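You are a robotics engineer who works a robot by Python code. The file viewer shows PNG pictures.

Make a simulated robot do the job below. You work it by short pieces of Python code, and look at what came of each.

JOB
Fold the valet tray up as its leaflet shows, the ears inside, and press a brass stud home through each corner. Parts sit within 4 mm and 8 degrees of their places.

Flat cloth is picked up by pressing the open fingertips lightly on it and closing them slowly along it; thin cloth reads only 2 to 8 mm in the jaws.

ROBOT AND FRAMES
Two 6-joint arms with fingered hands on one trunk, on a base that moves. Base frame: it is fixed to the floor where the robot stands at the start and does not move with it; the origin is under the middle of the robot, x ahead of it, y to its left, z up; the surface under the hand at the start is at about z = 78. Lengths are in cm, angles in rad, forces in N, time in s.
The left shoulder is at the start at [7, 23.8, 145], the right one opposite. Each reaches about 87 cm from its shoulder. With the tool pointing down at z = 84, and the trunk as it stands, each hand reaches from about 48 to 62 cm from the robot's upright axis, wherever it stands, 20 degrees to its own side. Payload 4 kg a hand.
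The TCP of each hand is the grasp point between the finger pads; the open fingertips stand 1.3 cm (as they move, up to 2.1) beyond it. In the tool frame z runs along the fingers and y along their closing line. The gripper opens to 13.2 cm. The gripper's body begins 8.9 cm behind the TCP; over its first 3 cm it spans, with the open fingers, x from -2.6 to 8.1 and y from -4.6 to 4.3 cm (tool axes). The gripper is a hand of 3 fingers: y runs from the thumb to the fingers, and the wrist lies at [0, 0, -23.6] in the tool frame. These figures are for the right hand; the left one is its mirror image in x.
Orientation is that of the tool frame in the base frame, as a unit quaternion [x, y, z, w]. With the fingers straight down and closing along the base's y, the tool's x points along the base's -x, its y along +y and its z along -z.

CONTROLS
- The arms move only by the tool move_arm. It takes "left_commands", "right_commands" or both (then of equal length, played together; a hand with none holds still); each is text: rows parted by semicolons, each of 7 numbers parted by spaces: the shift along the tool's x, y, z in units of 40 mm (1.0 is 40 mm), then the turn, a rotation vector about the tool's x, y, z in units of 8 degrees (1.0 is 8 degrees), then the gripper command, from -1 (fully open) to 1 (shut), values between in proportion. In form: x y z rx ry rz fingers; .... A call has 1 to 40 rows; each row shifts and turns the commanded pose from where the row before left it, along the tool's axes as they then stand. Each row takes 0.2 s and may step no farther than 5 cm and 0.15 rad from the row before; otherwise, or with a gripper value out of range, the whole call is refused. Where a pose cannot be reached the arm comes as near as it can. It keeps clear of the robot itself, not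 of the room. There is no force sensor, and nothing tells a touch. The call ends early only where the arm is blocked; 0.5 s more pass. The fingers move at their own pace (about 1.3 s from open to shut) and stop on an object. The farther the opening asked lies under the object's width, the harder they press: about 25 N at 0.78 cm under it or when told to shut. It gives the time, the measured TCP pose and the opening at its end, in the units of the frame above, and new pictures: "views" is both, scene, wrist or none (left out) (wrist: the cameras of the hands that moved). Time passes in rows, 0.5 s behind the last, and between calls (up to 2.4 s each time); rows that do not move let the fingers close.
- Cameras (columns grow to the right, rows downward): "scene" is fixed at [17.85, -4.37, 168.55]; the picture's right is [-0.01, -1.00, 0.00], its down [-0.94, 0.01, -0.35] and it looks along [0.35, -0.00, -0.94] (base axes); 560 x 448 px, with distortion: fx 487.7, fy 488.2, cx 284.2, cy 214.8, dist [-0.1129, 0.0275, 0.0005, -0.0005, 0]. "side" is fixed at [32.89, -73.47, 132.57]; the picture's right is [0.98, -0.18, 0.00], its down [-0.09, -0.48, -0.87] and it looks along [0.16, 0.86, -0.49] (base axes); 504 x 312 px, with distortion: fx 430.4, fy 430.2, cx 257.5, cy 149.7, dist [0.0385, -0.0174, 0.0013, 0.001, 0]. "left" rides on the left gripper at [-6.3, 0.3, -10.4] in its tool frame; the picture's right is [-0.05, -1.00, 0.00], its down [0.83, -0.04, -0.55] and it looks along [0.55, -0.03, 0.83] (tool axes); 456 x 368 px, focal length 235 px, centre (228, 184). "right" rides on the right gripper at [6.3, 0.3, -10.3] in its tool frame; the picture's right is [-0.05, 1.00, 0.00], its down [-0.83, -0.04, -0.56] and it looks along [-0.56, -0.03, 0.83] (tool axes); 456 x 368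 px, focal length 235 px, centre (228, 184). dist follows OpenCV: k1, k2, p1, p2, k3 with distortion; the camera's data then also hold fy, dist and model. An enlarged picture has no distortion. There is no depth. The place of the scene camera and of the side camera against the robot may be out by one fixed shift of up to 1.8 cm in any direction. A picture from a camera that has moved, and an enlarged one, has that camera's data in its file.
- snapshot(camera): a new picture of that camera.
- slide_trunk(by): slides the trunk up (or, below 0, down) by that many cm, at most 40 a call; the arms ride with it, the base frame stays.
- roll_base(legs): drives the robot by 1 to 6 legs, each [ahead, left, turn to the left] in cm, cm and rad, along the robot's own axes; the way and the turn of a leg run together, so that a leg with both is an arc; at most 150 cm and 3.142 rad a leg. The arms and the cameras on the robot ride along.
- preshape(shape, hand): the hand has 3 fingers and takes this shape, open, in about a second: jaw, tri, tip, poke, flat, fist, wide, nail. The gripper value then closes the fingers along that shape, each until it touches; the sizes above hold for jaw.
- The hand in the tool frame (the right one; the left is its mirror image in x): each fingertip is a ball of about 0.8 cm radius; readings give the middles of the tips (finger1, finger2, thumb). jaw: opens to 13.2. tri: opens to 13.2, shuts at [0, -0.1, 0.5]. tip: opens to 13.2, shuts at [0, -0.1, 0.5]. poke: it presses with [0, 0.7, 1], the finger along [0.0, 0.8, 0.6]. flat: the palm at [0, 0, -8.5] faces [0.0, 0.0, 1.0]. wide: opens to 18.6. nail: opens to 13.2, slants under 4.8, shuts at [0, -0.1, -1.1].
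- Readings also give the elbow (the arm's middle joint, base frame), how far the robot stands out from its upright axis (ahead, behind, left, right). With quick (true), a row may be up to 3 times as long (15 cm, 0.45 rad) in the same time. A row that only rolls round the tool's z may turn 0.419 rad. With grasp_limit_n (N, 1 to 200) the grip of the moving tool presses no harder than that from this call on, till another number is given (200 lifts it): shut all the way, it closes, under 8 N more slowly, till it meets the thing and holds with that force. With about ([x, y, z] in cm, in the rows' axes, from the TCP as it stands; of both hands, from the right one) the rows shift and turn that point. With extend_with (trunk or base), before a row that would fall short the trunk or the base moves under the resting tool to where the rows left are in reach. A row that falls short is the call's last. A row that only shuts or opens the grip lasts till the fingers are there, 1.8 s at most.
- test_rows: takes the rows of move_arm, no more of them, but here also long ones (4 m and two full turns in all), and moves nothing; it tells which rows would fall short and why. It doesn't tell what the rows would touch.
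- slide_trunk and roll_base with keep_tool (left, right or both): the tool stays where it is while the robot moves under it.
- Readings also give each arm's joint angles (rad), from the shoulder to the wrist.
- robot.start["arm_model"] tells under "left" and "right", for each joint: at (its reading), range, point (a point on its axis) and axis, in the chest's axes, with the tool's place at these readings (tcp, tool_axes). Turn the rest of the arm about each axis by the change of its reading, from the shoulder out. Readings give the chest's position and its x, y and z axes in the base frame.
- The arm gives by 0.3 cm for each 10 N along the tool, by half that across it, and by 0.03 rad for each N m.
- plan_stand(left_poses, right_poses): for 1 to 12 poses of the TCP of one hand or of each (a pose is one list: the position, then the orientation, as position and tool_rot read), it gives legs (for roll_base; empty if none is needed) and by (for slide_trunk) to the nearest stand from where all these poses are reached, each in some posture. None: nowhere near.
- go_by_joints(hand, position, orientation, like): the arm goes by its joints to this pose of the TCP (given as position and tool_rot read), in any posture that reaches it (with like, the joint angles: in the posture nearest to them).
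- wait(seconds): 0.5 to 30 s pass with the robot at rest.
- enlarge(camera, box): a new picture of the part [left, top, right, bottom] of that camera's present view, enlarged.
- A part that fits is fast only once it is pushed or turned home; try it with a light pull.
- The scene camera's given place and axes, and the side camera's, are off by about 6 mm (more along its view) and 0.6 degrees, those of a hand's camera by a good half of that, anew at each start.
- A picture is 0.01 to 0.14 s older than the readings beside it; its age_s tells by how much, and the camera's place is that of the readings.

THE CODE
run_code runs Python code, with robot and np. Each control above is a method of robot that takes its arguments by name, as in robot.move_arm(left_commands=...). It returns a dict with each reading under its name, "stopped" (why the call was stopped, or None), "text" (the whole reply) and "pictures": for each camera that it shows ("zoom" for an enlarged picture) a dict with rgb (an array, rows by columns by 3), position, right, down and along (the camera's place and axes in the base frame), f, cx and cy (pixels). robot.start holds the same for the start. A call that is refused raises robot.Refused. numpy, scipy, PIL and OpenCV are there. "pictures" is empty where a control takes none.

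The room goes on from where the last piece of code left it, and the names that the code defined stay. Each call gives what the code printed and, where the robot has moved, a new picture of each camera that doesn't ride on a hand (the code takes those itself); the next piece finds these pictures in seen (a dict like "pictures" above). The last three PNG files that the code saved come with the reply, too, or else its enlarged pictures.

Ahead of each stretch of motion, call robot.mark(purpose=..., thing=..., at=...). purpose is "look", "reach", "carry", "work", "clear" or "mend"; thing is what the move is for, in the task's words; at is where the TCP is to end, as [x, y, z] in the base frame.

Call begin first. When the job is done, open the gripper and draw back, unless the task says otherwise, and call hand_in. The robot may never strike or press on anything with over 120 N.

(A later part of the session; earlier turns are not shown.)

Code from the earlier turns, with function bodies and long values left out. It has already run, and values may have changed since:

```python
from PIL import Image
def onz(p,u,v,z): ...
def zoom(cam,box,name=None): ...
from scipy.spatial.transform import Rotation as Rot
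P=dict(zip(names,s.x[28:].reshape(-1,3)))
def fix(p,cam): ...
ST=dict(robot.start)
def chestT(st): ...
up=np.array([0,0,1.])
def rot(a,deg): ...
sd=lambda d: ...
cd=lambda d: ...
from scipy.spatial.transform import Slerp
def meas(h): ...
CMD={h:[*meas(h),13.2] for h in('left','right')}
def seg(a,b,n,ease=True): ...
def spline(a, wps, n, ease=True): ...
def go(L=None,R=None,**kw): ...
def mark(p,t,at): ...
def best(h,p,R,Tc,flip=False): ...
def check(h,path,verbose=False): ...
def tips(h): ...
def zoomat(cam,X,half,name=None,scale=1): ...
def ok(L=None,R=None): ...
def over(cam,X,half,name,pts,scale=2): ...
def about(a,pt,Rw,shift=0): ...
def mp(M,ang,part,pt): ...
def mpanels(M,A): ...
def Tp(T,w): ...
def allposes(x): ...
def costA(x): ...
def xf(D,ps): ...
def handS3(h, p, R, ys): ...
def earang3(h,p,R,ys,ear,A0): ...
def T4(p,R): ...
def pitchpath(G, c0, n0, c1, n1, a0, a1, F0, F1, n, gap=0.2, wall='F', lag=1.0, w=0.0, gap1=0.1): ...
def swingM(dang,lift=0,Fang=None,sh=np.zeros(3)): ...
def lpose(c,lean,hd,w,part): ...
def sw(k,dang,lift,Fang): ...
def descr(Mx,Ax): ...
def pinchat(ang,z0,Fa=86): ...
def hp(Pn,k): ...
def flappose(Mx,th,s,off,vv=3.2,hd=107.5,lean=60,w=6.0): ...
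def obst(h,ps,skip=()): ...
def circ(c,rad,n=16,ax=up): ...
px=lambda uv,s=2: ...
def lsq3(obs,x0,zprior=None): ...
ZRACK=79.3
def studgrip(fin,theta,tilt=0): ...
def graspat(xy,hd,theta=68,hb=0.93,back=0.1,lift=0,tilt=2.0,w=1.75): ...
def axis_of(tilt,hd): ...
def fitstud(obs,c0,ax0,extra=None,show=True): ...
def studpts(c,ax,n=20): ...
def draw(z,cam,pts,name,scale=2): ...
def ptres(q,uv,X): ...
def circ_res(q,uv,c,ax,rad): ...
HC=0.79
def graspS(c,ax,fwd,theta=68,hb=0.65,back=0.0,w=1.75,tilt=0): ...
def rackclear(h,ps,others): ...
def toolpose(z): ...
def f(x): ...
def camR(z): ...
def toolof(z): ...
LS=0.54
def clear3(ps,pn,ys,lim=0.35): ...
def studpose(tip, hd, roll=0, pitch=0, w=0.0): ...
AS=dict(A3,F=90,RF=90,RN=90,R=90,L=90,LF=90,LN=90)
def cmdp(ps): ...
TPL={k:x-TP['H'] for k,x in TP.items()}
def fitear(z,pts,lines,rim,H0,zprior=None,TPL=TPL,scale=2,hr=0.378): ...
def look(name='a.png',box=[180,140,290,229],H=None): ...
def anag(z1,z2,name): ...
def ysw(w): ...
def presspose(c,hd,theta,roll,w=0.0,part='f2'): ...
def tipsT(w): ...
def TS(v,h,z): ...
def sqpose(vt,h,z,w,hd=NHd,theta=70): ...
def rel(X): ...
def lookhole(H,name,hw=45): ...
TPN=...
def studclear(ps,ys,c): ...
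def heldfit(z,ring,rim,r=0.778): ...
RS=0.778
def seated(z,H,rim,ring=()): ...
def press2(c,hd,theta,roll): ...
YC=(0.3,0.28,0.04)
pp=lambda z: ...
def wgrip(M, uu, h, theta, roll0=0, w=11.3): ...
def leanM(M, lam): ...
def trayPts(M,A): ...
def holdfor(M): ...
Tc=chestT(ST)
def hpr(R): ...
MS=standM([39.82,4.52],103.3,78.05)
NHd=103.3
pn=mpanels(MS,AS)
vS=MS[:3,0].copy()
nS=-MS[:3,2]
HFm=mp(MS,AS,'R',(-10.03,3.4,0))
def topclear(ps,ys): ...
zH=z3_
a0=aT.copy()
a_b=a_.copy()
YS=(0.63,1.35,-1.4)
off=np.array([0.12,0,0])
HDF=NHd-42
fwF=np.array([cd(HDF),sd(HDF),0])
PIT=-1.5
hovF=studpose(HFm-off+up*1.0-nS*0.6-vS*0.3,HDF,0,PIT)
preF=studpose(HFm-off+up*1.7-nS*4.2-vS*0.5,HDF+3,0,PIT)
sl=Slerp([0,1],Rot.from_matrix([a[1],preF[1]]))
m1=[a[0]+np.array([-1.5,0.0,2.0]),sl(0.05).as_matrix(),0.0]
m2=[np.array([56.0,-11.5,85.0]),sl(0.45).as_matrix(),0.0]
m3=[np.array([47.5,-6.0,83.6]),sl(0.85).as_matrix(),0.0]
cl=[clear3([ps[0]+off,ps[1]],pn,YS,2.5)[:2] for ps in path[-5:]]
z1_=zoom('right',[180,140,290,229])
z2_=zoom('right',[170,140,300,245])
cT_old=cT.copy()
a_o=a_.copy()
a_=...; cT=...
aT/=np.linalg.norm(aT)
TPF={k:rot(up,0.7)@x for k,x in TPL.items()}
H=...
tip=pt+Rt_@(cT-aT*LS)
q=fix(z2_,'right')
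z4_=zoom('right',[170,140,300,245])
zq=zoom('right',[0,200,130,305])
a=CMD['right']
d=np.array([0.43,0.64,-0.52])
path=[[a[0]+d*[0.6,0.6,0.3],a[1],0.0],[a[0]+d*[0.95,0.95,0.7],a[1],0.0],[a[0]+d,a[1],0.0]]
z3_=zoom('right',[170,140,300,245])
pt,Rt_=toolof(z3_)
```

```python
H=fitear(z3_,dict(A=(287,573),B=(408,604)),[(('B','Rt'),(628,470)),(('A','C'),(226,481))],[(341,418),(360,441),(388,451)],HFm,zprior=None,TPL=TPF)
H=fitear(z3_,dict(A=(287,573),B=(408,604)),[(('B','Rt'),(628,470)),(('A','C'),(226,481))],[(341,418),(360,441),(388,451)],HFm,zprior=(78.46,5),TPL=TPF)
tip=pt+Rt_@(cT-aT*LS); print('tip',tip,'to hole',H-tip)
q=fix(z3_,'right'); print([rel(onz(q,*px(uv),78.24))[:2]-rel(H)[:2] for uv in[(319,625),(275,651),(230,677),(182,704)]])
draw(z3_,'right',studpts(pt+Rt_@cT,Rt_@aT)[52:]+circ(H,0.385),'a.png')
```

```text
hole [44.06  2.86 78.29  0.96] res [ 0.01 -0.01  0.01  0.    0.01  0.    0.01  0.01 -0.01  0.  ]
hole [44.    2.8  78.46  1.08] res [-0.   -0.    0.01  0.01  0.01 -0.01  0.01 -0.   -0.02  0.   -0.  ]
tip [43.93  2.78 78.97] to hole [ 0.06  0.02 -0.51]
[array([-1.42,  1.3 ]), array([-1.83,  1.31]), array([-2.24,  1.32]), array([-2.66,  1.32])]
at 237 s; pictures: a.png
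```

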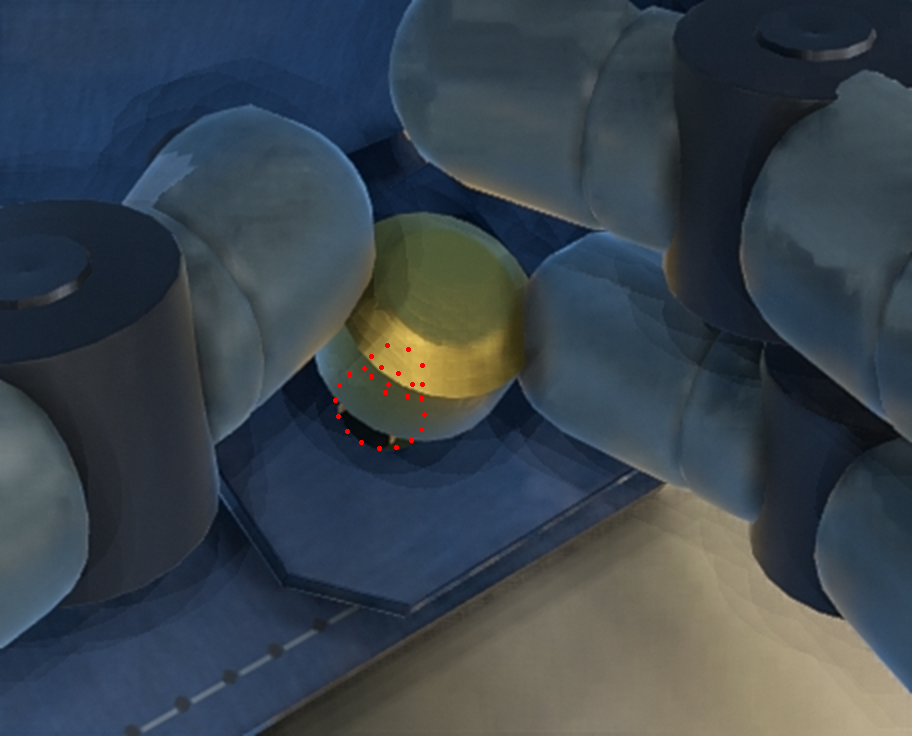

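```python
a=CMD['right']; d=np.array([0.01,0.0,0])
path=[[a[0]+d+up*dz,a[1],0.0] for dz in(-0.2,-0.45,-0.7,-0.9)]
assert ok(None,path)
r=go(None,path,views='none')
z4_=zoom('right',[170,140,300,245]); pt,Rt_=toolof(z4_); print(pt-CMD['right'][0],pt+Rt_@cT); Image.fromarray(np.clip(z4_['rgb']*1.8,0,255).astype(np.uint8)).resize((912,736),Image.LANCZOS).save('a.png'); anag(z3_,z4_,'b.png')
```

```text
t 238.2 stopped None
  left [42.72, 5.25, 90.76] [0.857, 0.116, 0.067, 0.497] w 5.96 [[-1.22, 3.88, 0.45], [1.22, 3.85, 0.48], [0.04, -3.98, 0.32]] [0.878, -0.271, 0.0, 0.511, 0.874, -1.545, -1.744]
  right [43.46, 2.69, 80.09] [0.629, 0.544, 0.519, -0.198] w 0.69 [[1.21, 0.63, 0.44], [-1.2, 1.37, 0.69], [0.02, -1.16, 0.4]] [-0.143, 0.045, 0.0, 1.595, 1.049, -0.557, 0.086]
  left meas-cmd [ 0.06 -0.25  0.33] [-0.22 -0.03 -0.1 ]
  right meas-cmd [ 0.08 -0.03 -0.03] [0.09 0.25 0.33]
   ["right joints allow a turn about the tool's z of: [2.793, -2.967]", 'chest position: [-11.06, -14.94, 128.03]']
[ 0.13 -0.19  0.09] [43.97  2.65 78.72]
at 238 s; pictures: scene, side, a.png, b.png
```

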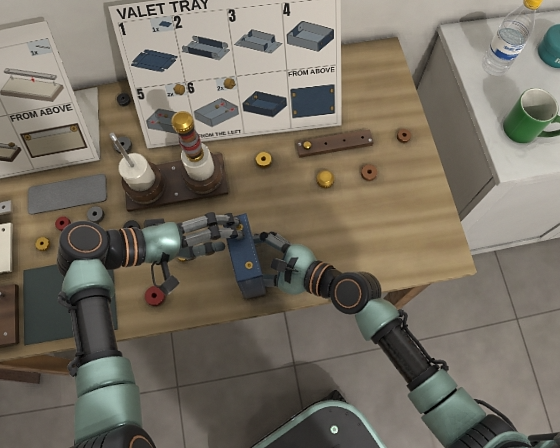

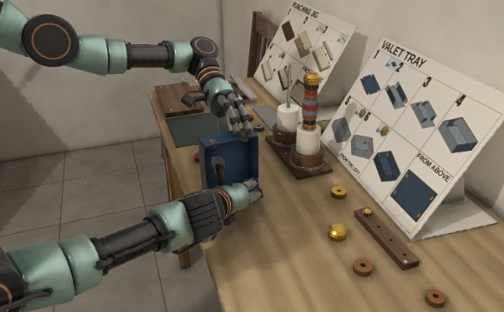

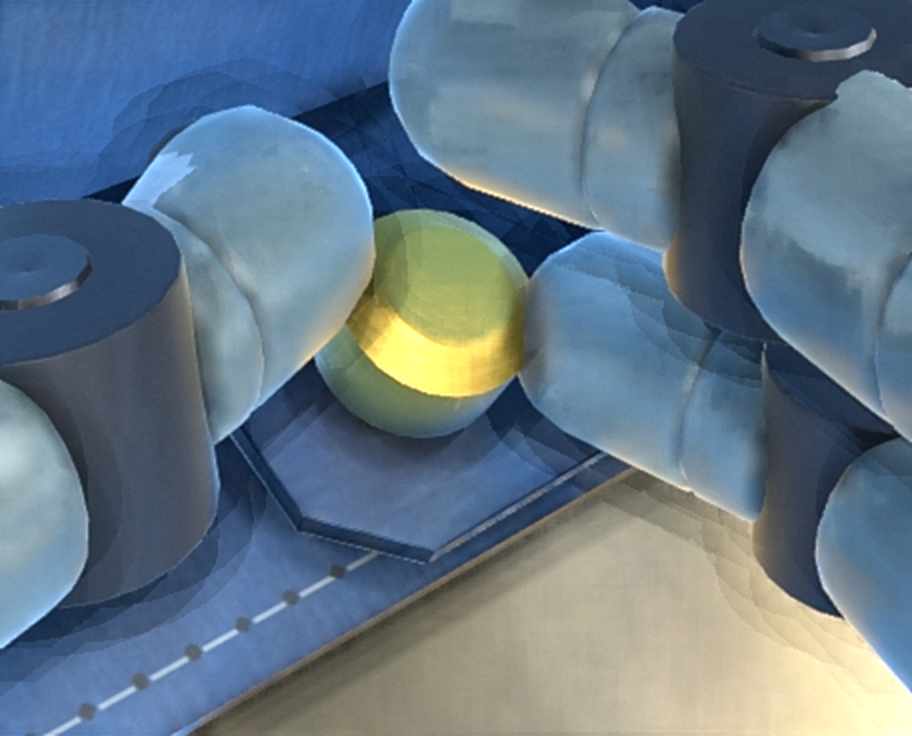

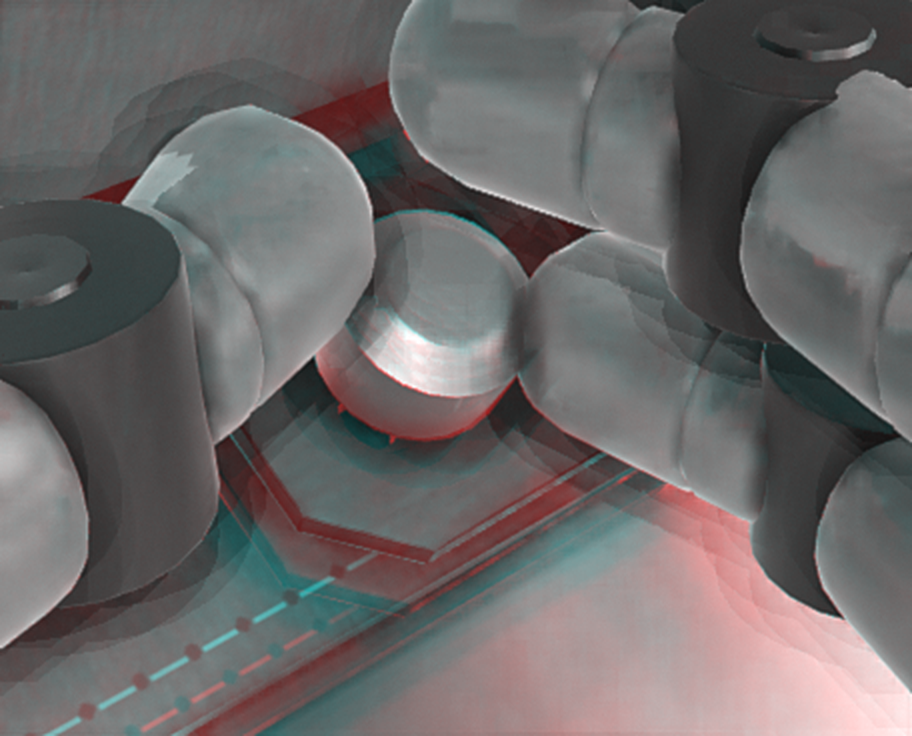

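```python
H=fitear(z4_,dict(A=(305,518),B=(431,549)),[(('B','Rt'),(597,452)),(('A','C'),(242,428))],[],HFm,zprior=(78.46,5),TPL=TPF)
seated(z4_,H,[(315,358),(328,390),(355,418),(390,434),(425,437),(462,429),(488,412)],[(378,219),(415,209),(455,214),(495,236),(525,272),(347,322),(368,358),(403,385),(445,396),(485,392)])
a=CMD['right']; R=a[1]; yh=R[:,1]*[1,1,0]
path=[[a[0]-up*0.08,R,0.0]]+[[a[0]+yh*sy-fwF*sb+up*dz,R,1.4] for sy,sb,dz in((-0.05,0.05,0.15),(-0.12,0.15,0.6),(-0.15,0.15,1.15),(-0.15,0.15,1.55))]
for ps in path[1:]: print(clear3([ps[0]+off,R],pn,ysw(1.4),0.3)[:4])
```

```text
hole [44.02  2.82 78.46  1.49] res [-0.01 -0.01  0.01  0.01 -0.    0.    0.   -0.  ]
stud [44.11  2.81 78.46] tilt 4.9 hd -102.4 rms 0.014 max 0.034
   dz 0 off [ 0.09 -0.01] tip off [0.1  0.03]
stud [44.03  2.74 78.61] tilt 4.8 hd -96.6 rms 0.010 max 0.028
   dz 0.15 off [ 0.01 -0.08] tip off [ 0.02 -0.03]
stud [43.95  2.67 78.76] tilt 4.6 hd -88.9 rms 0.008 max 0.019
   dz 0.3 off [-0.07 -0.15] tip off [-0.07 -0.11]
stud [43.87  2.59 78.91] tilt 4.5 hd -81.3 rms 0.011 max 0.030
   dz 0.45 off [-0.14 -0.23] tip off [-0.15 -0.19]
[(-0.35, 'f11', 'wallF'), (-0.32, 'f10', 'wallF'), (-0.14, 'f20', 'wallF'), (-0.06, 'f2nail', 'wallF')]
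[(-0.22, 'f11', 'wallF'), (-0.2, 'f10', 'wallF'), (-0.01, 'f20', 'wallF'), (0.06, 'f2nail', 'wallF')]
[(-0.21, 'f11', 'wallF'), (-0.17, 'f10', 'wallF'), (0.01, 'f20', 'wallF'), (0.08, 'f2nail', 'wallF')]
[(-0.21, 'f11', 'wallF'), (-0.17, 'f10', 'wallF'), (0.01, 'f20', 'wallF'), (0.08, 'f2nail', 'wallF')]
at 238 s; pictures: none, as the robot has not moved
```

```python
MS2=MS.copy(); MS2[:3,3]+=H*[1,1,0]-HFm*[1,1,0]; pn=mpanels(MS2,AS); pc=a[0]+R@(cT+aT*0.9)
def rel_(sy,sb,dz,ro): return about([a[0],R,1.25],pc,rot(fwF,ro),yh*sy-fwF*sb+up*dz)
path=[[a[0]-up*0.06,R,0.0]]+[rel_(*x) for x in((-0.03,0.03,0.15,-1),(-0.08,0.12,0.6,-3),(-0.1,0.12,1.15,-3),(-0.1,0.12,1.6,-3))]
for ps in path[1:]: print(clear3([ps[0]+[0.12,-0.1,0],ps[1]],pn,ysw(1.25),0.3)[:4])
print(hpr(path[-1][1])); assert ok(None,path)
mark('work','brass stud',path[-1][0])
r=go(None,path,views='none')
z4_=zoom('right',[170,150,300,255]); pt,Rt_=toolof(z4_); print(pt-CMD['right'][0]); Image.fromarray(np.clip(z4_['rgb']*1.8,0,255).astype(np.uint8)).resize((912,736),Image.LANCZOS).save('a.png')
```

```text
[(-0.05, 'f11', 'wallF'), (0.05, 'f10', 'wallF'), (0.1, 'tnail', 'earRF'), (0.16, 'f20', 'wallF')]
[(0.12, 'f11', 'wallF'), (0.13, 't2', 'wallN'), (0.22, 'f10', 'wallF'), (0.24, 'tnail', 'base')]
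[(0.11, 't2', 'wallN'), (0.14, 'f11', 'wallF'), (0.23, 'tnail', 'base'), (0.24, 'f10', 'wallF')]
[(0.11, 't2', 'wallN'), (0.14, 'f11', 'wallF'), (0.23, 'tnail', 'base'), (0.24, 'f10', 'wallF')]
(np.float64(60.05987702333151), np.float64(67.5611247070988), np.float64(-23.506324683964692))
t 239.7 stopped None
  left [42.76, 5.25, 90.8] [0.857, 0.115, 0.068, 0.498] w 5.93 [[-1.21, 3.75, 0.61], [1.16, 3.79, 0.6], [0.04, -3.98, 0.32]] [0.878, -0.271, 0.0, 0.513, 0.874, -1.546, -1.744]
  right [43.3, 2.71, 81.37] [0.62, 0.554, 0.527, -0.175] w 1.15 [[1.23, 1.35, 0.52], [-1.15, 1.5, 0.58], [-0.05, -1.49, 0.39]] [-0.164, 0.031, 0.0, 1.662, 0.953, -0.562, 0.124]
  left meas-cmd [ 0.1  -0.25  0.37] [-0.29 -0.2  -0.15]
  right meas-cmd [ 0.09  0.05 -0.33] [-0.03  0.12  0.06]
   ["right joints allow a turn about the tool's z of: [2.793, -3.142]", 'chest position: [-11.05, -14.91, 128.03]']
[ 0.11 -0.07 -0.15]
at 240 s; pictures: scene, side, a.png
```

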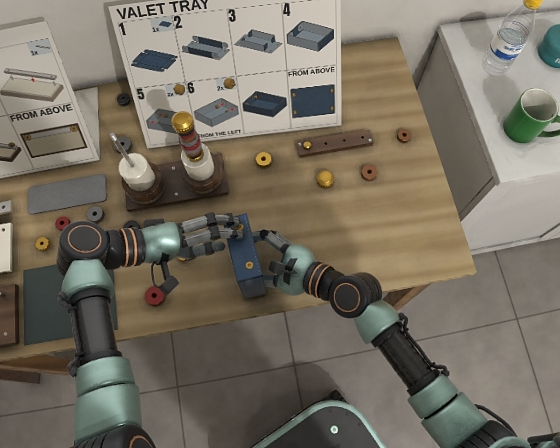

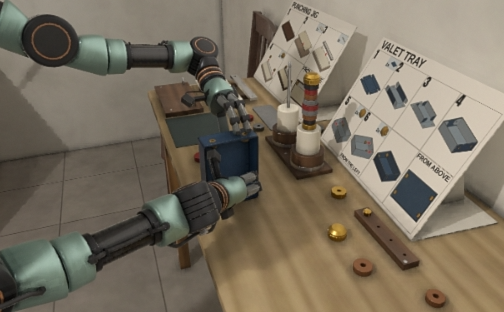

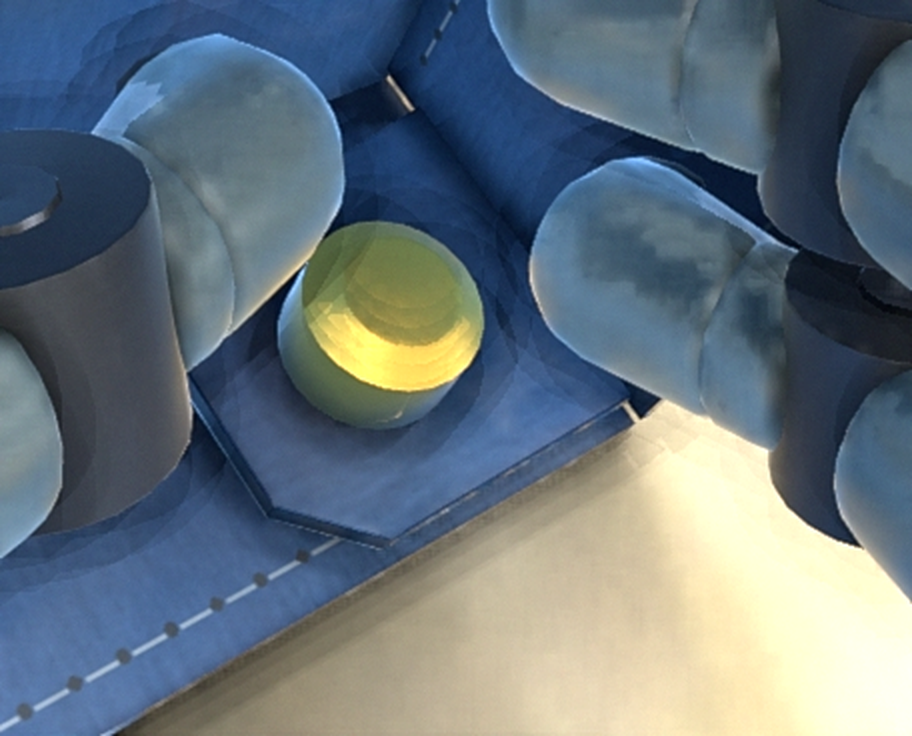

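```python
H=fitear(z4_,dict(A=(272,505),B=(390,537)),[(('B','Rt'),(620,403)),(('A','C'),(198,387))],[],HFm,zprior=(78.46,5),TPL=TPF)
seated(z4_,H,[(278,335),(286,370),(310,402),(345,424),(385,428),(420,417)],[(335,233),(370,222),(410,228),(448,252),(476,288),(484,325),(470,363),(440,385),(400,391),(360,380),(325,350),(304,312),(303,275)])
eo=pt-CMD['right'][0]; res=[]
for hd in(60,63,66,70):
  for th in(67,70):
    for ro in(-24,-20,-16):
        ps=press2([H[0],H[1],80.1],hd,th,ro); cl=[x for x in clear3(ps,pn,YC,1.0)+clear3([ps[0]+up*0.9,ps[1]],pn,YC,1.0) if x[2] not in('table','earRF','endR')]; cl.sort()
        res.append((cl[0][0],hd,th,ro,round(best('right',ps[0],ps[1],Tc)[1],2),cl[:3]))
for r_ in sorted(res,reverse=True)[:8]: print(r_)
```

```text
hole [44.07  2.87 78.46  0.83] res [ 0.01 -0.01 -0.01  0.01 -0.    0.    0.    0.  ]
stud [44.09  2.89 78.46] tilt 2.1 hd -125.4 rms 0.008 max 0.022
   dz 0 off [0.02 0.01] tip off [0.04 0.03]
stud [44.02  2.82 78.61] tilt 1.7 hd -121.1 rms 0.008 max 0.022
   dz 0.15 off [-0.05 -0.05] tip off [-0.04 -0.04]
stud [43.94  2.76 78.76] tilt 1.3 hd -113.0 rms 0.010 max 0.035
   dz 0.3 off [-0.13 -0.11] tip off [-0.12 -0.1 ]
stud [43.86  2.71 78.91] tilt 1.4 hd -91.6 rms 0.015 max 0.050
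   dz 0.45 off [-0.21 -0.17] tip off [-0.21 -0.15]
(0.21, 60, 70, -16, np.float64(0.37), [(0.21, 'f1nail', 'base'), (0.21, 'f1nail', 'base'), (0.42, 'f10tip', 'base')])
(0.18, 63, 70, -16, np.float64(0.41), [(0.18, 'f1nail', 'base'), (0.18, 'f1nail', 'base'), (0.42, 'f10tip', 'base')])
(0.15, 66, 70, -16, np.float64(0.46), [(0.15, 'f1nail', 'base'), (0.15, 'f1nail', 'base'), (0.39, 'f21', 'wallF')])
(0.13, 70, 70, -16, np.float64(0.53), [(0.13, 'f1nail', 'base'), (0.13, 'f1nail', 'base'), (0.27, 'f21', 'wallF')])
(0.1, 63, 67, -16, np.float64(0.45), [(0.1, 'f1nail', 'base'), (0.1, 'f1nail', 'base'), (0.34, 'f10tip', 'base')])
(0.1, 60, 70, -20, np.float64(0.37), [(0.1, 'f1nail', 'base'), (0.1, 'f1nail', 'base'), (0.33, 'cam', 'endL')])
(0.1, 60, 67, -16, np.float64(0.41), [(0.1, 'cam', 'endL'), (0.13, 'f1nail', 'base'), (0.13, 'f1nail', 'base')])
(0.08, 63, 70, -20, np.float64(0.41), [(0.08, 'f1nail', 'base'), (0.08, 'f1nail', 'base'), (0.33, 'f10tip', 'base')])
at 240 s; pictures: none, as the robot has not moved
```

```python
a=CMD['right']; xy=np.array([44.04,2.84])-eo[:2]-0.1*nS[:2]; pp=lambda z:press2([*xy,z],62,70,-12)
path=[[a[0]+up*0.25,a[1],0.0]]+seg([a[0]+up*0.25,a[1],0.0],pp(80.95),4)+[pp(z) for z in(80.45,80.05,79.7,79.45,79.45)]
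for ps in path[::2]: print([x for x in clear3([ps[0]+eo*[1,1,0],ps[1]],pn,YC,0.5) if x[2] not in('table',)][:2],studclear([ps[0]+[0.1,0,-0.2],ps[1]],YC,H))
assert ok(None,path)
r=go(None,path,views='none',grasp_limit_n=200)
z3_=zoom('right',[170,140,290,237]); Image.fromarray(np.clip(z3_['rgb']*1.8,0,255).astype(np.uint8)).resize((912,736),Image.LANCZOS).save('a.png'); print(toolof(z3_)[0]-CMD['right'][0]); print(tips('right'))
```

```text
[(0.37, 'cam', 'endL'), (0.45, 'cam', 'wallN')] (0.25, 'f2nail')
[] (0.28, 'f2nail')
[(0.39, 'f11', 'wallF'), (0.43, 'f1nail', 'base')] (0.33, 'f2nail')
[(0.39, 'f11', 'wallF'), (0.43, 'f1nail', 'base')] (-0.5, 'f20tip')
[(0.06, 'f2nail', 'earRF'), (0.13, 'f20tip', 'earRF')] (-0.82, 'f20')
t 241.9 stopped None
  left [42.71, 5.2, 90.82] [0.858, 0.116, 0.068, 0.496] w 5.93 [[-1.17, 3.82, 0.55], [1.19, 3.84, 0.51], [0.04, -3.98, 0.32]] [0.881, -0.271, 0.0, 0.504, 0.874, -1.541, -1.744]
  right [43.37, 3.21, 81.33] [0.652, 0.493, 0.523, -0.242] w 0.0 [[1.16, 0.19, 0.44], [-1.27, 0.22, 0.31], [0.06, -0.09, 0.05]] [-0.141, 0.04, 0.0, 1.595, 1.131, -0.543, 0.147]
  left meas-cmd [ 0.05 -0.3   0.39] [-0.05 -0.11 -0.05]
  right meas-cmd [-0.04  0.08  0.7 ] [ 0.21 -0.39  0.01]
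   ["right joints allow a turn about the tool's z of: [2.793, -3.142]", 'chest position: [-11.16, -14.94, 128.03]']
[0.12 0.01 0.64]
[[43.7   3.95 82.29]
 [43.75  2.89 80.1 ]
 [43.31  3.31 81.35]]
at 242 s; pictures: scene, side, a.png
```

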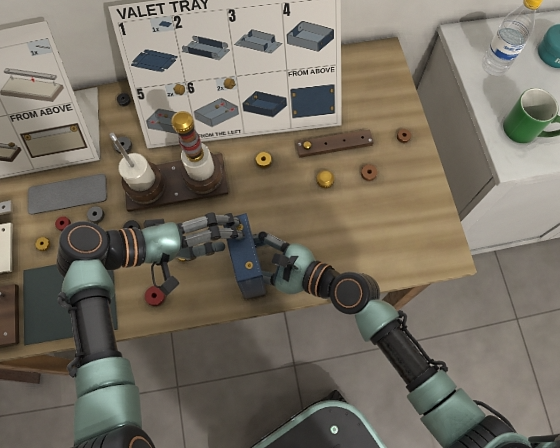

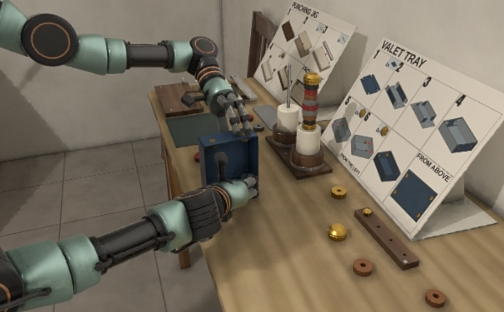

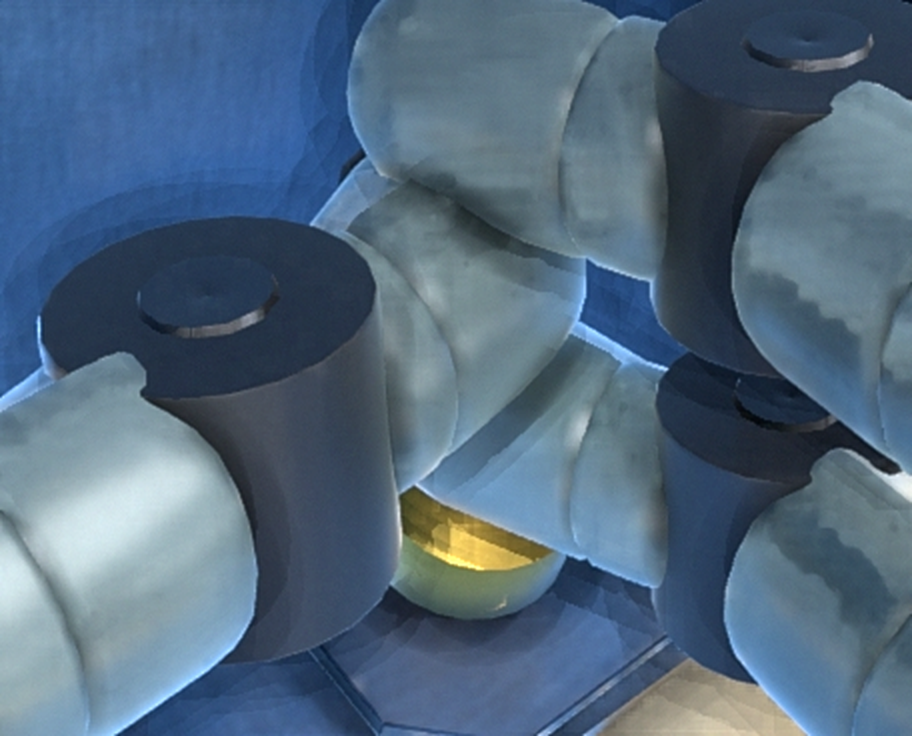

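```python
Tc=chestT(ST); HNm=mp(MS2,AS,'R',(-10.03,-3.4,0)); HNm[2]=78.46; HFm=H.copy(); print(HNm)
for th in(48,51,54):
    for hd in(62,66,70,74,78):
        ps=graspat(P['S1']+[0.05,0,0],hd,th,0.95,0.28,0,2.0,1.75); m=best('right',ps[0],ps[1],Tc)[1]; ps2=graspat(P['S1'],hd,th,0.84,0.28,0,2.0,1.75)
        if m>0: print(th,hd,'m %.2f'%m,{k:x for k,x in rackclear('right',ps2,[]).items() if 'nail' in k},[o for o in obst('right',ps,('S1','S2','S3','S4')) if o[2] not in('rack','table')][:1])
    for psi in(42,45):
        G,c=studgrip('f2',th,2.0); Rh=rot(up,NHd+psi); R=Rh@G; ps=[HNm+up*(1.0+0.19)-Rh[:,0]*0.28-R@c,R,0]
        print('   N',psi,'m %.2f'%best('right',ps[0],ps[1],Tc)[1],[x for x in clear3(ps,pn,(0.6,1.42,-1.2),0.4) if x[2] not in('table',)][:6],topclear([ps[0]+up*1.7,R],YS),[x for x in clear3([ps[0]+up*1.7,R],pn,YS,1.5) if x[1]=='cam'][:1],studclear(ps,YS,HFm))
```

```text
[37.4   1.26 78.46]
48 62 m 0.73 {'f2nail': 0.07, 'tnail': 0.07} [(0.77, 't1', 'cap')]
48 66 m 0.65 {'f2nail': 0.13} [(0.68, 't1', 'cap')]
48 70 m 0.55 {} [(0.64, 't1', 'cap')]
48 74 m 0.43 {} [(0.63, 't1', 'cap')]
48 78 m 0.24 {} [(0.64, 't1', 'cap')]
   N 42 m 0.14 [(0.03, 'f2nail', 'earRN'), (0.04, 'tnail', 'wallN'), (0.14, 'tnail', 'earRN'), (0.17, 'f11', 'base'), (0.22, 'f21', 'base'), (0.25, 't0tip', 'wallN')] (1.8, 'palm') [(1.29, 'cam', 'endL')] (2.53, 'f21')
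   N 45 m 0.12 [(0.03, 'f2nail', 'earRN'), (0.06, 'f21', 'base'), (0.08, 'tnail', 'wallN'), (0.12, 'f11', 'base'), (0.14, 'tnail', 'earRN'), (0.23, 'f20', 'base')] (1.46, 'palm') [(1.24, 'cam', 'endL')] (2.61, 'f21')
51 62 m 0.72 {'f2nail': 0.1, 'tnail': 0.03} [(0.56, 't1', 'cap')]
51 66 m 0.64 {'tnail': 0.12} [(0.48, 't1', 'cap')]
51 70 m 0.53 {} [(0.44, 't1', 'cap')]
51 74 m 0.40 {} [(0.43, 't1', 'cap')]
51 78 m 0.17 {} [(0.45, 't1', 'cap')]
   N 42 m 0.15 [(0.03, 'tnail', 'wallN'), (0.05, 'f2nail', 'earRN'), (0.17, 'tnail', 'earRN'), (0.26, 't0tip', 'wallN'), (0.28, 'f11', 'base'), (0.28, 'f21', 'base')] (2.27, 'palm') [] (2.4, 'f21')
   N 45 m 0.13 [(0.05, 'f2nail', 'earRN'), (0.07, 'tnail', 'wallN'), (0.12, 'f21', 'base'), (0.17, 'tnail', 'earRN'), (0.23, 'f11', 'base'), (0.28, 'f20', 'base')] (1.94, 'palm') [] (2.47, 'f21')
54 62 m 0.69 {'f2nail': 0.13, 'tnail': -0.01} [(0.36, 't1', 'cap')]
54 66 m 0.62 {'tnail': 0.09} [(0.28, 't1', 'cap')]
54 70 m 0.51 {} [(0.25, 't1', 'cap')]
54 74 m 0.35 {} [(0.24, 't1', 'cap')]
   N 42 m 0.15 [(0.02, 'tnail', 'wallN'), (0.08, 'f2nail', 'earRN'), (0.19, 'tnail', 'earRN'), (0.26, 't0tip', 'wallN'), (0.31, 'f20tip', 'earRN'), (0.31, 'f2nail', 'endR')] (2.77, 'palm') [] (2.25, 'f21')
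   N 45 m 0.14 [(0.06, 'tnail', 'wallN'), (0.08, 'f2nail', 'earRN'), (0.18, 'f21', 'base'), (0.19, 'tnail', 'earRN'), (0.31, 'f20tip', 'earRN'), (0.31, 'f2nail', 'endR')] (2.45, 'palm') [] (2.31, 'f21')
at 242 s; pictures: none, as the robot has not moved
```

```python
GH,GT=68,50
g=graspat(P['S1']+[0.08,-0.05,0],GH,GT,0.84,0.28,0,2.0,1.75); hov=[g[0]+up*1.8-np.array([0.1,0.0,0]),g[1],1.75]
a=CMD['right']; sl=Slerp([0,1],Rot.from_matrix([a[1],g[1]]))
l1=[a[0]+up*0.75,a[1],0.0]; l2=[a[0]+up*1.5-nS*0.3,a[1],0.0]
w1=[a[0]+up*1.9-nS*4.5+vS*0.2,a[1],1.75]; w2=[np.array([50.5,-4.5,84.3]),sl(0.25).as_matrix(),1.75]; w3=[np.array([61.5,-8.5,85.0]),sl(0.9).as_matrix(),1.75]
path=[l1,l2]+spline(l2,[w1,w2,w3,hov],13)
for ps,w in zip(path[2:6],(0,0,0.6,1.75)): ps[2]=w
print([(clear3(ps,pn,YC if ps[2]==0 else ysw(ps[2]),2.5)[:1]) for ps in path[:9]],[obst('right',ps,('S4','S3','S2'))[0] for ps in path[6:]]); check('right',path+[g])
assert ok(None,path)
```

```text
[[(0.34, 'f1nail', 'base')], [(0.48, 'f11', 'wallF')], [(0.85, 'f10', 'wallF')], [(1.16, 'f1nail', 'wallF')], [(1.68, 'f1nail', 'wallF')], [(2.45, 'tnail', 'wallF')], [], [], []] [(4.25, 'f2nail', 'table'), (4.61, 'f2nail', 'table'), (4.76, 'f21', 'cap'), (4.27, 'f20', 'cap'), (4.18, 'f20tip', 'cap'), (3.33, 'f2nail', 'S1'), (2.35, 'f2nail', 'S1'), (1.41, 'f2nail', 'S1'), (1.1, 't0tip', 'S1')]
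right min margin 0.40 max step 0.12 [ 0.54  0.44  0.78  1.23 -0.96 -0.07]
at 242 s; pictures: scene, side
```

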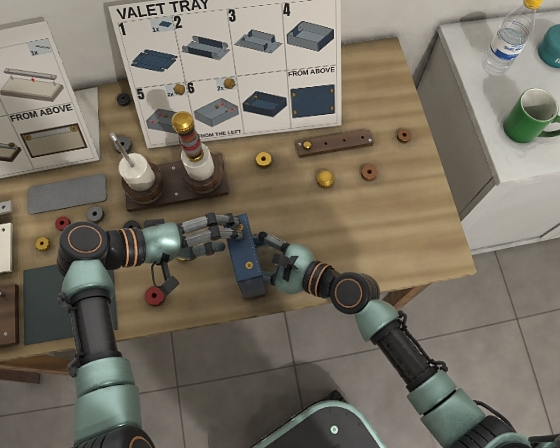

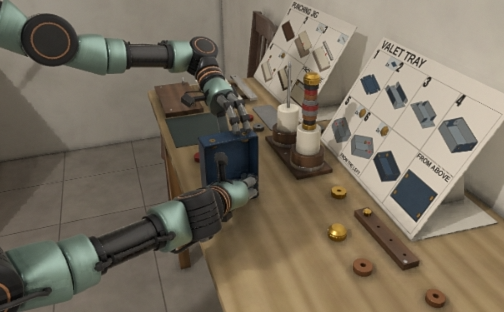

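```python
mark('reach','brass stud',g[0])
r=go(None,path,views='none')
z1_,s1=lookhole(np.array([*P['S1'][:2],79.9]),'a.png',50); print(toolof(z1_)[0]-CMD['right'][0]); draw(z1_,'right',studpts(np.array([*P['S1'][:2],ZRACK+0.1]),up),'a.png')
zs=zoomat('side',[40.5,2,79.5],42,'b.png',2)
```

```text
t 246.0 stopped None
  left [42.8, 5.2, 90.78] [0.857, 0.115, 0.067, 0.498] w 5.97 [[-1.17, 3.82, 0.55], [1.19, 3.84, 0.51], [0.04, -3.98, 0.32]] [0.874, -0.271, 0.0, 0.52, 0.874, -1.548, -1.742]
  right [65.92, -9.79, 82.46] [0.652, 0.631, 0.385, -0.17] w 1.8 [[1.26, 1.73, 0.51], [-1.26, 1.61, 0.53], [-0.04, -1.82, 0.4]] [0.497, 0.459, 0.0, 0.904, 1.196, -0.988, 0.031]
  left meas-cmd [ 0.14 -0.3   0.35] [-0.31 -0.1  -0.2 ]
  right meas-cmd [ 0.15  0.23 -0.22] [-0.09  0.33 -0.15]
   ["right joints allow a turn about the tool's z of: [2.967, -2.967]", 'chest position: [-10.99, -14.84, 127.94]']
[ 0.22  0.17 -0.19]
at 246 s; pictures: scene, side, a.png, b.png
```

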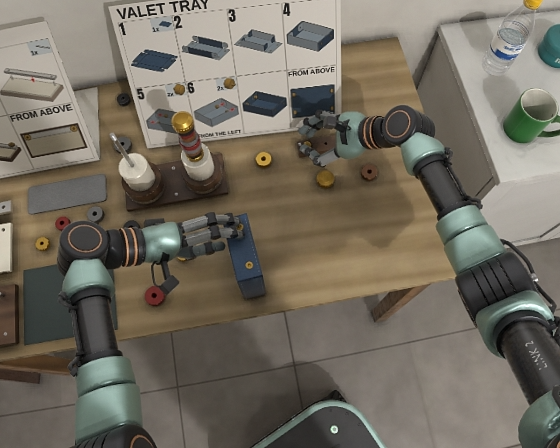

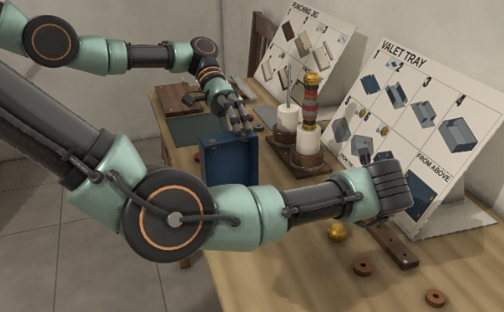

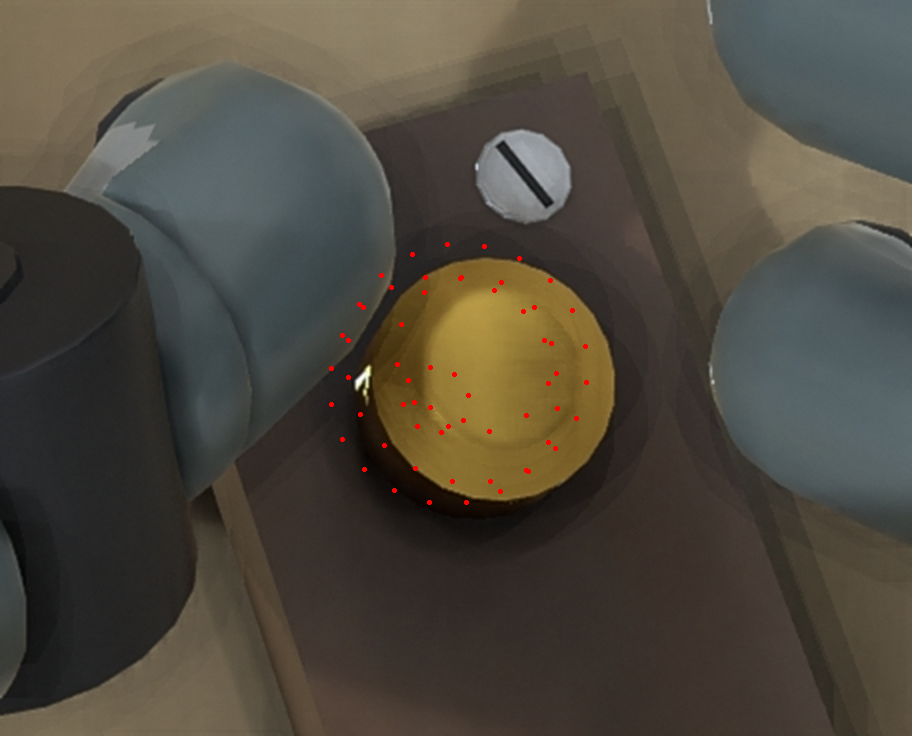

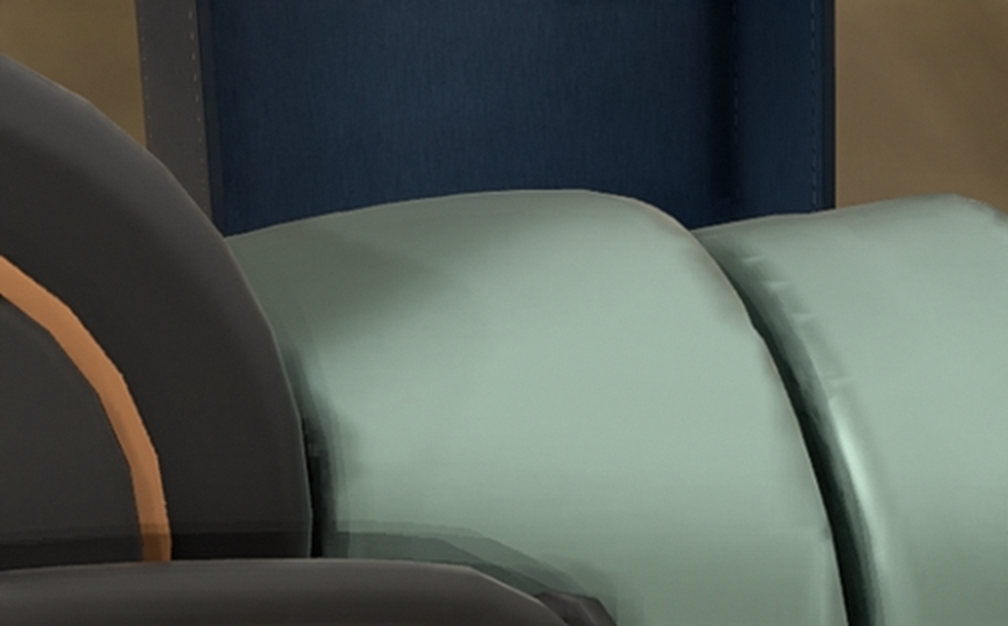

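```python
q=fix(z1_,'right')
ring=[(376,360),(390,315),(425,277),(470,259),(520,262),(565,283),(600,325),(615,380),(605,430),(577,470),(535,495),(490,499),(440,484),(400,450),(378,405)]
rim=[(360,425),(378,470),(415,503),(460,517),(505,514)]
ob_=[(q,px(uv),0,RS) for uv in rim]+[(q,px(uv),HC,RS) for uv in ring]
c,ax=fitstud(ob_,np.array([*P['S1'][:2],ZRACK]),up.astype(float))
c,ax=fitstud(ob_,np.array([*P['S1'][:2],ZRACK]),up.astype(float),extra=lambda c,ax:[(c[2]-79.4)*5,ax[0]*3,ax[1]*3]); eo=toolof(z1_)[0]-CMD['right'][0]
g=graspat(c[:2]-eo[:2],GH,GT,0.84,0.33,0,2.0,1.75); print(g[0],CMD['right'][0],obst('right',[g[0]+eo*[1,1,0]+up*0.1,g[1],1.75],('S1','S2','S3','S4'))[:3])
path=[[g[0]+up*dz,g[1],1.75] for dz in(1.2,0.65,0.25,0.03)]
assert ok(None,path)
r=go(None,path,views='none'); print(tips('right')[:,2]-ZRACK)
z2_=zoom('right',[180,140,290,229]); Image.fromarray(np.clip(z2_['rgb']*1.2,0,255).astype(np.uint8)).resize((912,736),Image.LANCZOS).save('a.png'); print(toolof(z2_)[0]-CMD['right'][0])
z=zoomat('scene',P['S1']+[-2,-1,0],35,'b.png',1.6)
```

```text
stud [66.23 -9.93 79.48] tilt 0.8 hd -98.1 rms 0.005 max 0.011
stud [66.24 -9.93 79.4 ] tilt 0.1 hd -118.7 rms 0.006 max 0.012
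[ 65.71 -10.3   80.88] [ 65.77 -10.02  82.68] [(0.04, 't0tip', 'rack'), (0.51, 't1', 'cap'), (1.04, 'tnail', 'table')]
t 247.3 stopped None
  left [42.81, 5.19, 90.81] [0.857, 0.115, 0.068, 0.497] w 5.97 [[-1.17, 3.82, 0.55], [1.19, 3.84, 0.51], [0.04, -3.98, 0.32]] [0.878, -0.272, 0.0, 0.513, 0.874, -1.545, -1.742]
  right [65.87, -10.1, 81.23] [0.651, 0.63, 0.388, -0.172] w 1.72 [[1.26, 1.73, 0.51], [-1.26, 1.61, 0.53], [-0.04, -1.72, 0.36]] [0.511, 0.454, 0.0, 0.836, 1.229, -0.97, -0.035]
  left meas-cmd [ 0.15 -0.31  0.38] [-0.2  -0.19 -0.14]
  right meas-cmd [0.16 0.2  0.32] [ 0.34  0.23 -0.12]
   ["right joints allow a turn about the tool's z of: [2.967, -2.967]", 'chest position: [-11.0, -14.92, 128.03]']
[2.97 1.11 1.22]
[0.14 0.09 0.26]
at 247 s; pictures: scene, side, a.png, b.png
```

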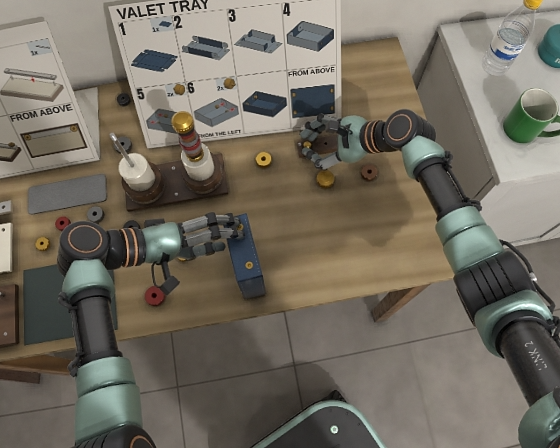

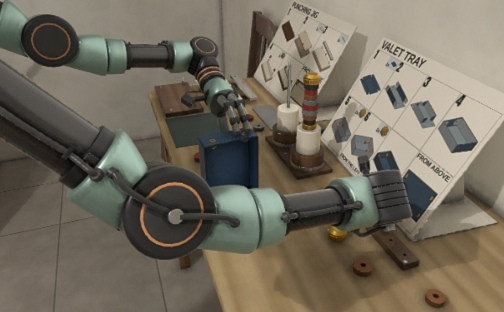

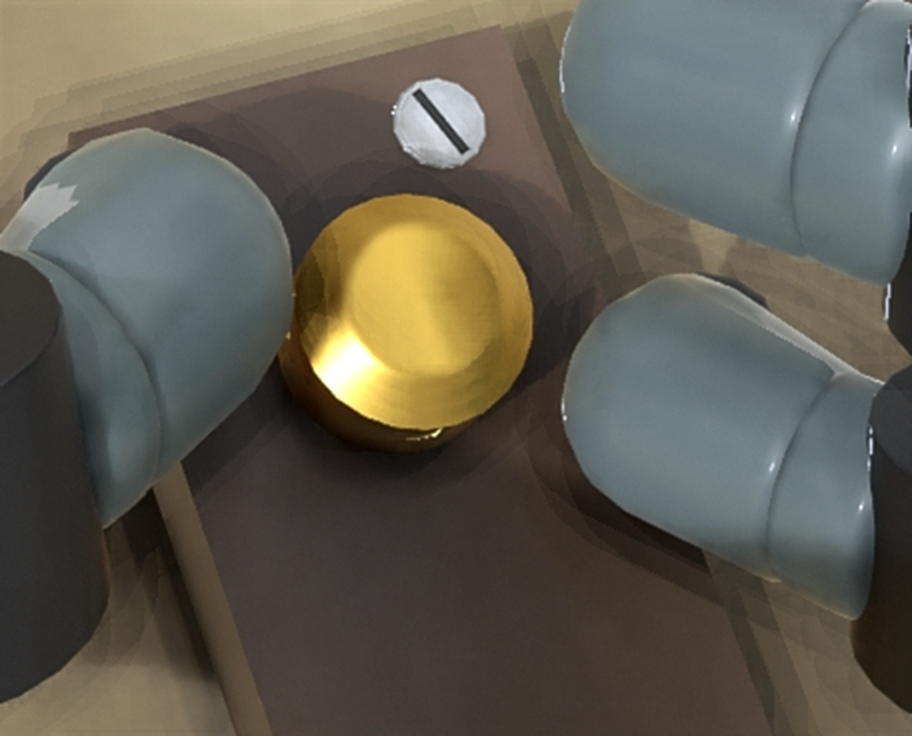

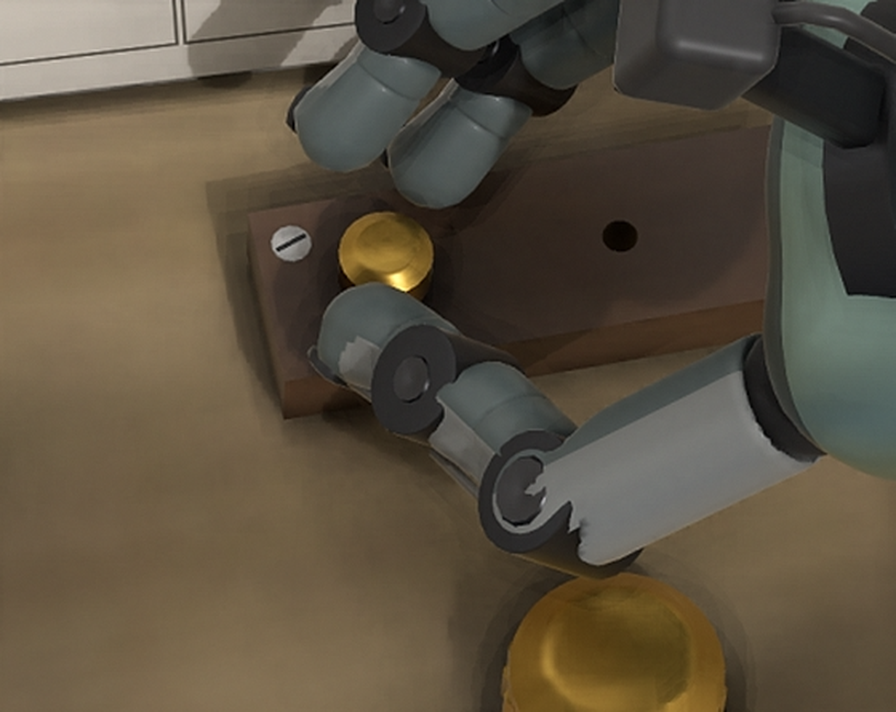

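```python
aT=meas('right')[1].T@up; a0=aT.copy()
cT,a_b=heldfit(z2_,[(297,275),(315,235),(352,205),(400,194),(450,203),(497,232),(525,275),(533,320),(522,368),(490,407),(445,427),(400,428),(350,409),(313,372),(295,325)],[(281,362),(300,408),(338,440),(385,452),(430,447)])
print(cT,a_b,aT)
for b in np.array([[-1.24,1.45,0.55],[0,-1.25,0.42]]): d=b-cT; print('h %.2f'%(d@aT), 'fwd %.2f'%(-(meas('right')[1]@d)@[cd(GH),sd(GH),0]))
zc=zoomat('scene',[59.3,-13.3,80.5],20); print(onz(fix(zc,'scene'),zc['rgb'].shape[1]/2,zc['rgb'].shape[0]/2,80.5)); over('scene',[59.3,-13.3,80.5],20,'a.png',circ([59.3,-13.3,80.3],1.8),1.6)
```

```text
stud [66.19 -9.93 79.5 ] tilt 2.2 hd -150.0 rms 0.006 max 0.013
[-1.04 -0.16  1.37] [ 0.71  0.23 -0.67] [ 0.72  0.26 -0.64]
h 0.81 fwd 0.40
h 1.07 fwd 0.34
[ 59.36 -13.39  80.5 ]
at 247 s; pictures: a.png
```

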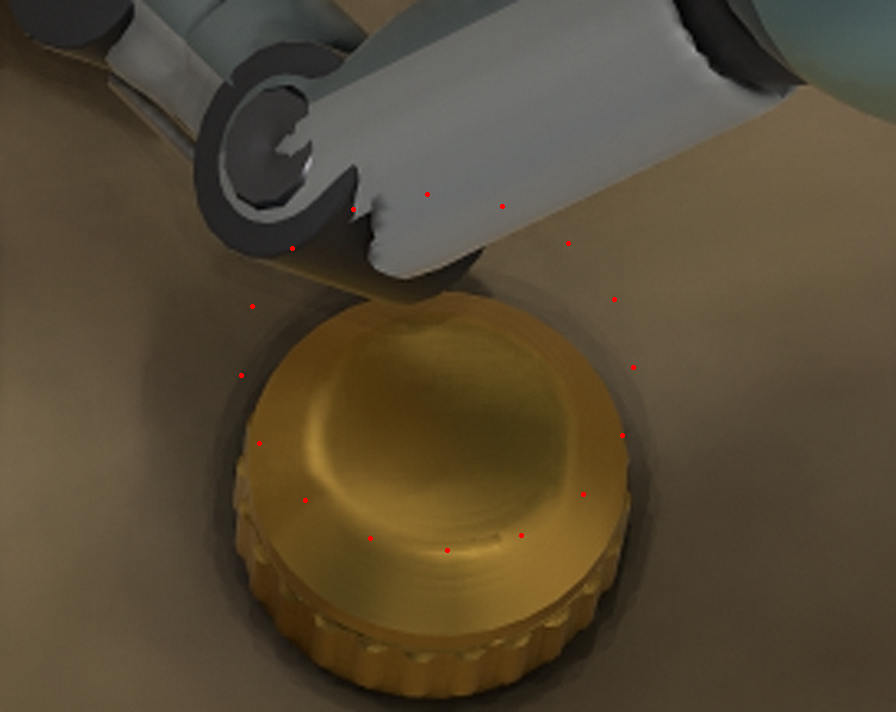

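```python
s0=robot.start['pictures']['scene']; sn=robot.snapshot(camera='scene')['pictures']['scene']
A_=Image.fromarray(s0['rgb'][150:200,295:385]).resize((900,500),Image.BICUBIC); B_=Image.fromarray(sn['rgb'][150:200,295:385]).resize((900,500),Image.BICUBIC)
im=Image.new('RGB',(900,1000)); im.paste(A_,(0,0)); im.paste(B_,(0,500)); im.save('a.png')
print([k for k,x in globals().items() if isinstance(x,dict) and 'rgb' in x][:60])
```

```text
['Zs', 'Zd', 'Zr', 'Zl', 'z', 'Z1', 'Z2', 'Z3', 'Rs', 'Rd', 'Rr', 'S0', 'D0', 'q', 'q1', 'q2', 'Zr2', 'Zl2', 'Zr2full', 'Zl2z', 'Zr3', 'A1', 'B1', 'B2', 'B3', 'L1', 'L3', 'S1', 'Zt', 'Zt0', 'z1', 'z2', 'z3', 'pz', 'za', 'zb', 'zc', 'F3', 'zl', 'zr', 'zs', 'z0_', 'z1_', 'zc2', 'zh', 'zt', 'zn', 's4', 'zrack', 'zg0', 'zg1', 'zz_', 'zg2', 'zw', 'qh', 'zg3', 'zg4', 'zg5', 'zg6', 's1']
at 247 s; pictures: a.png
```

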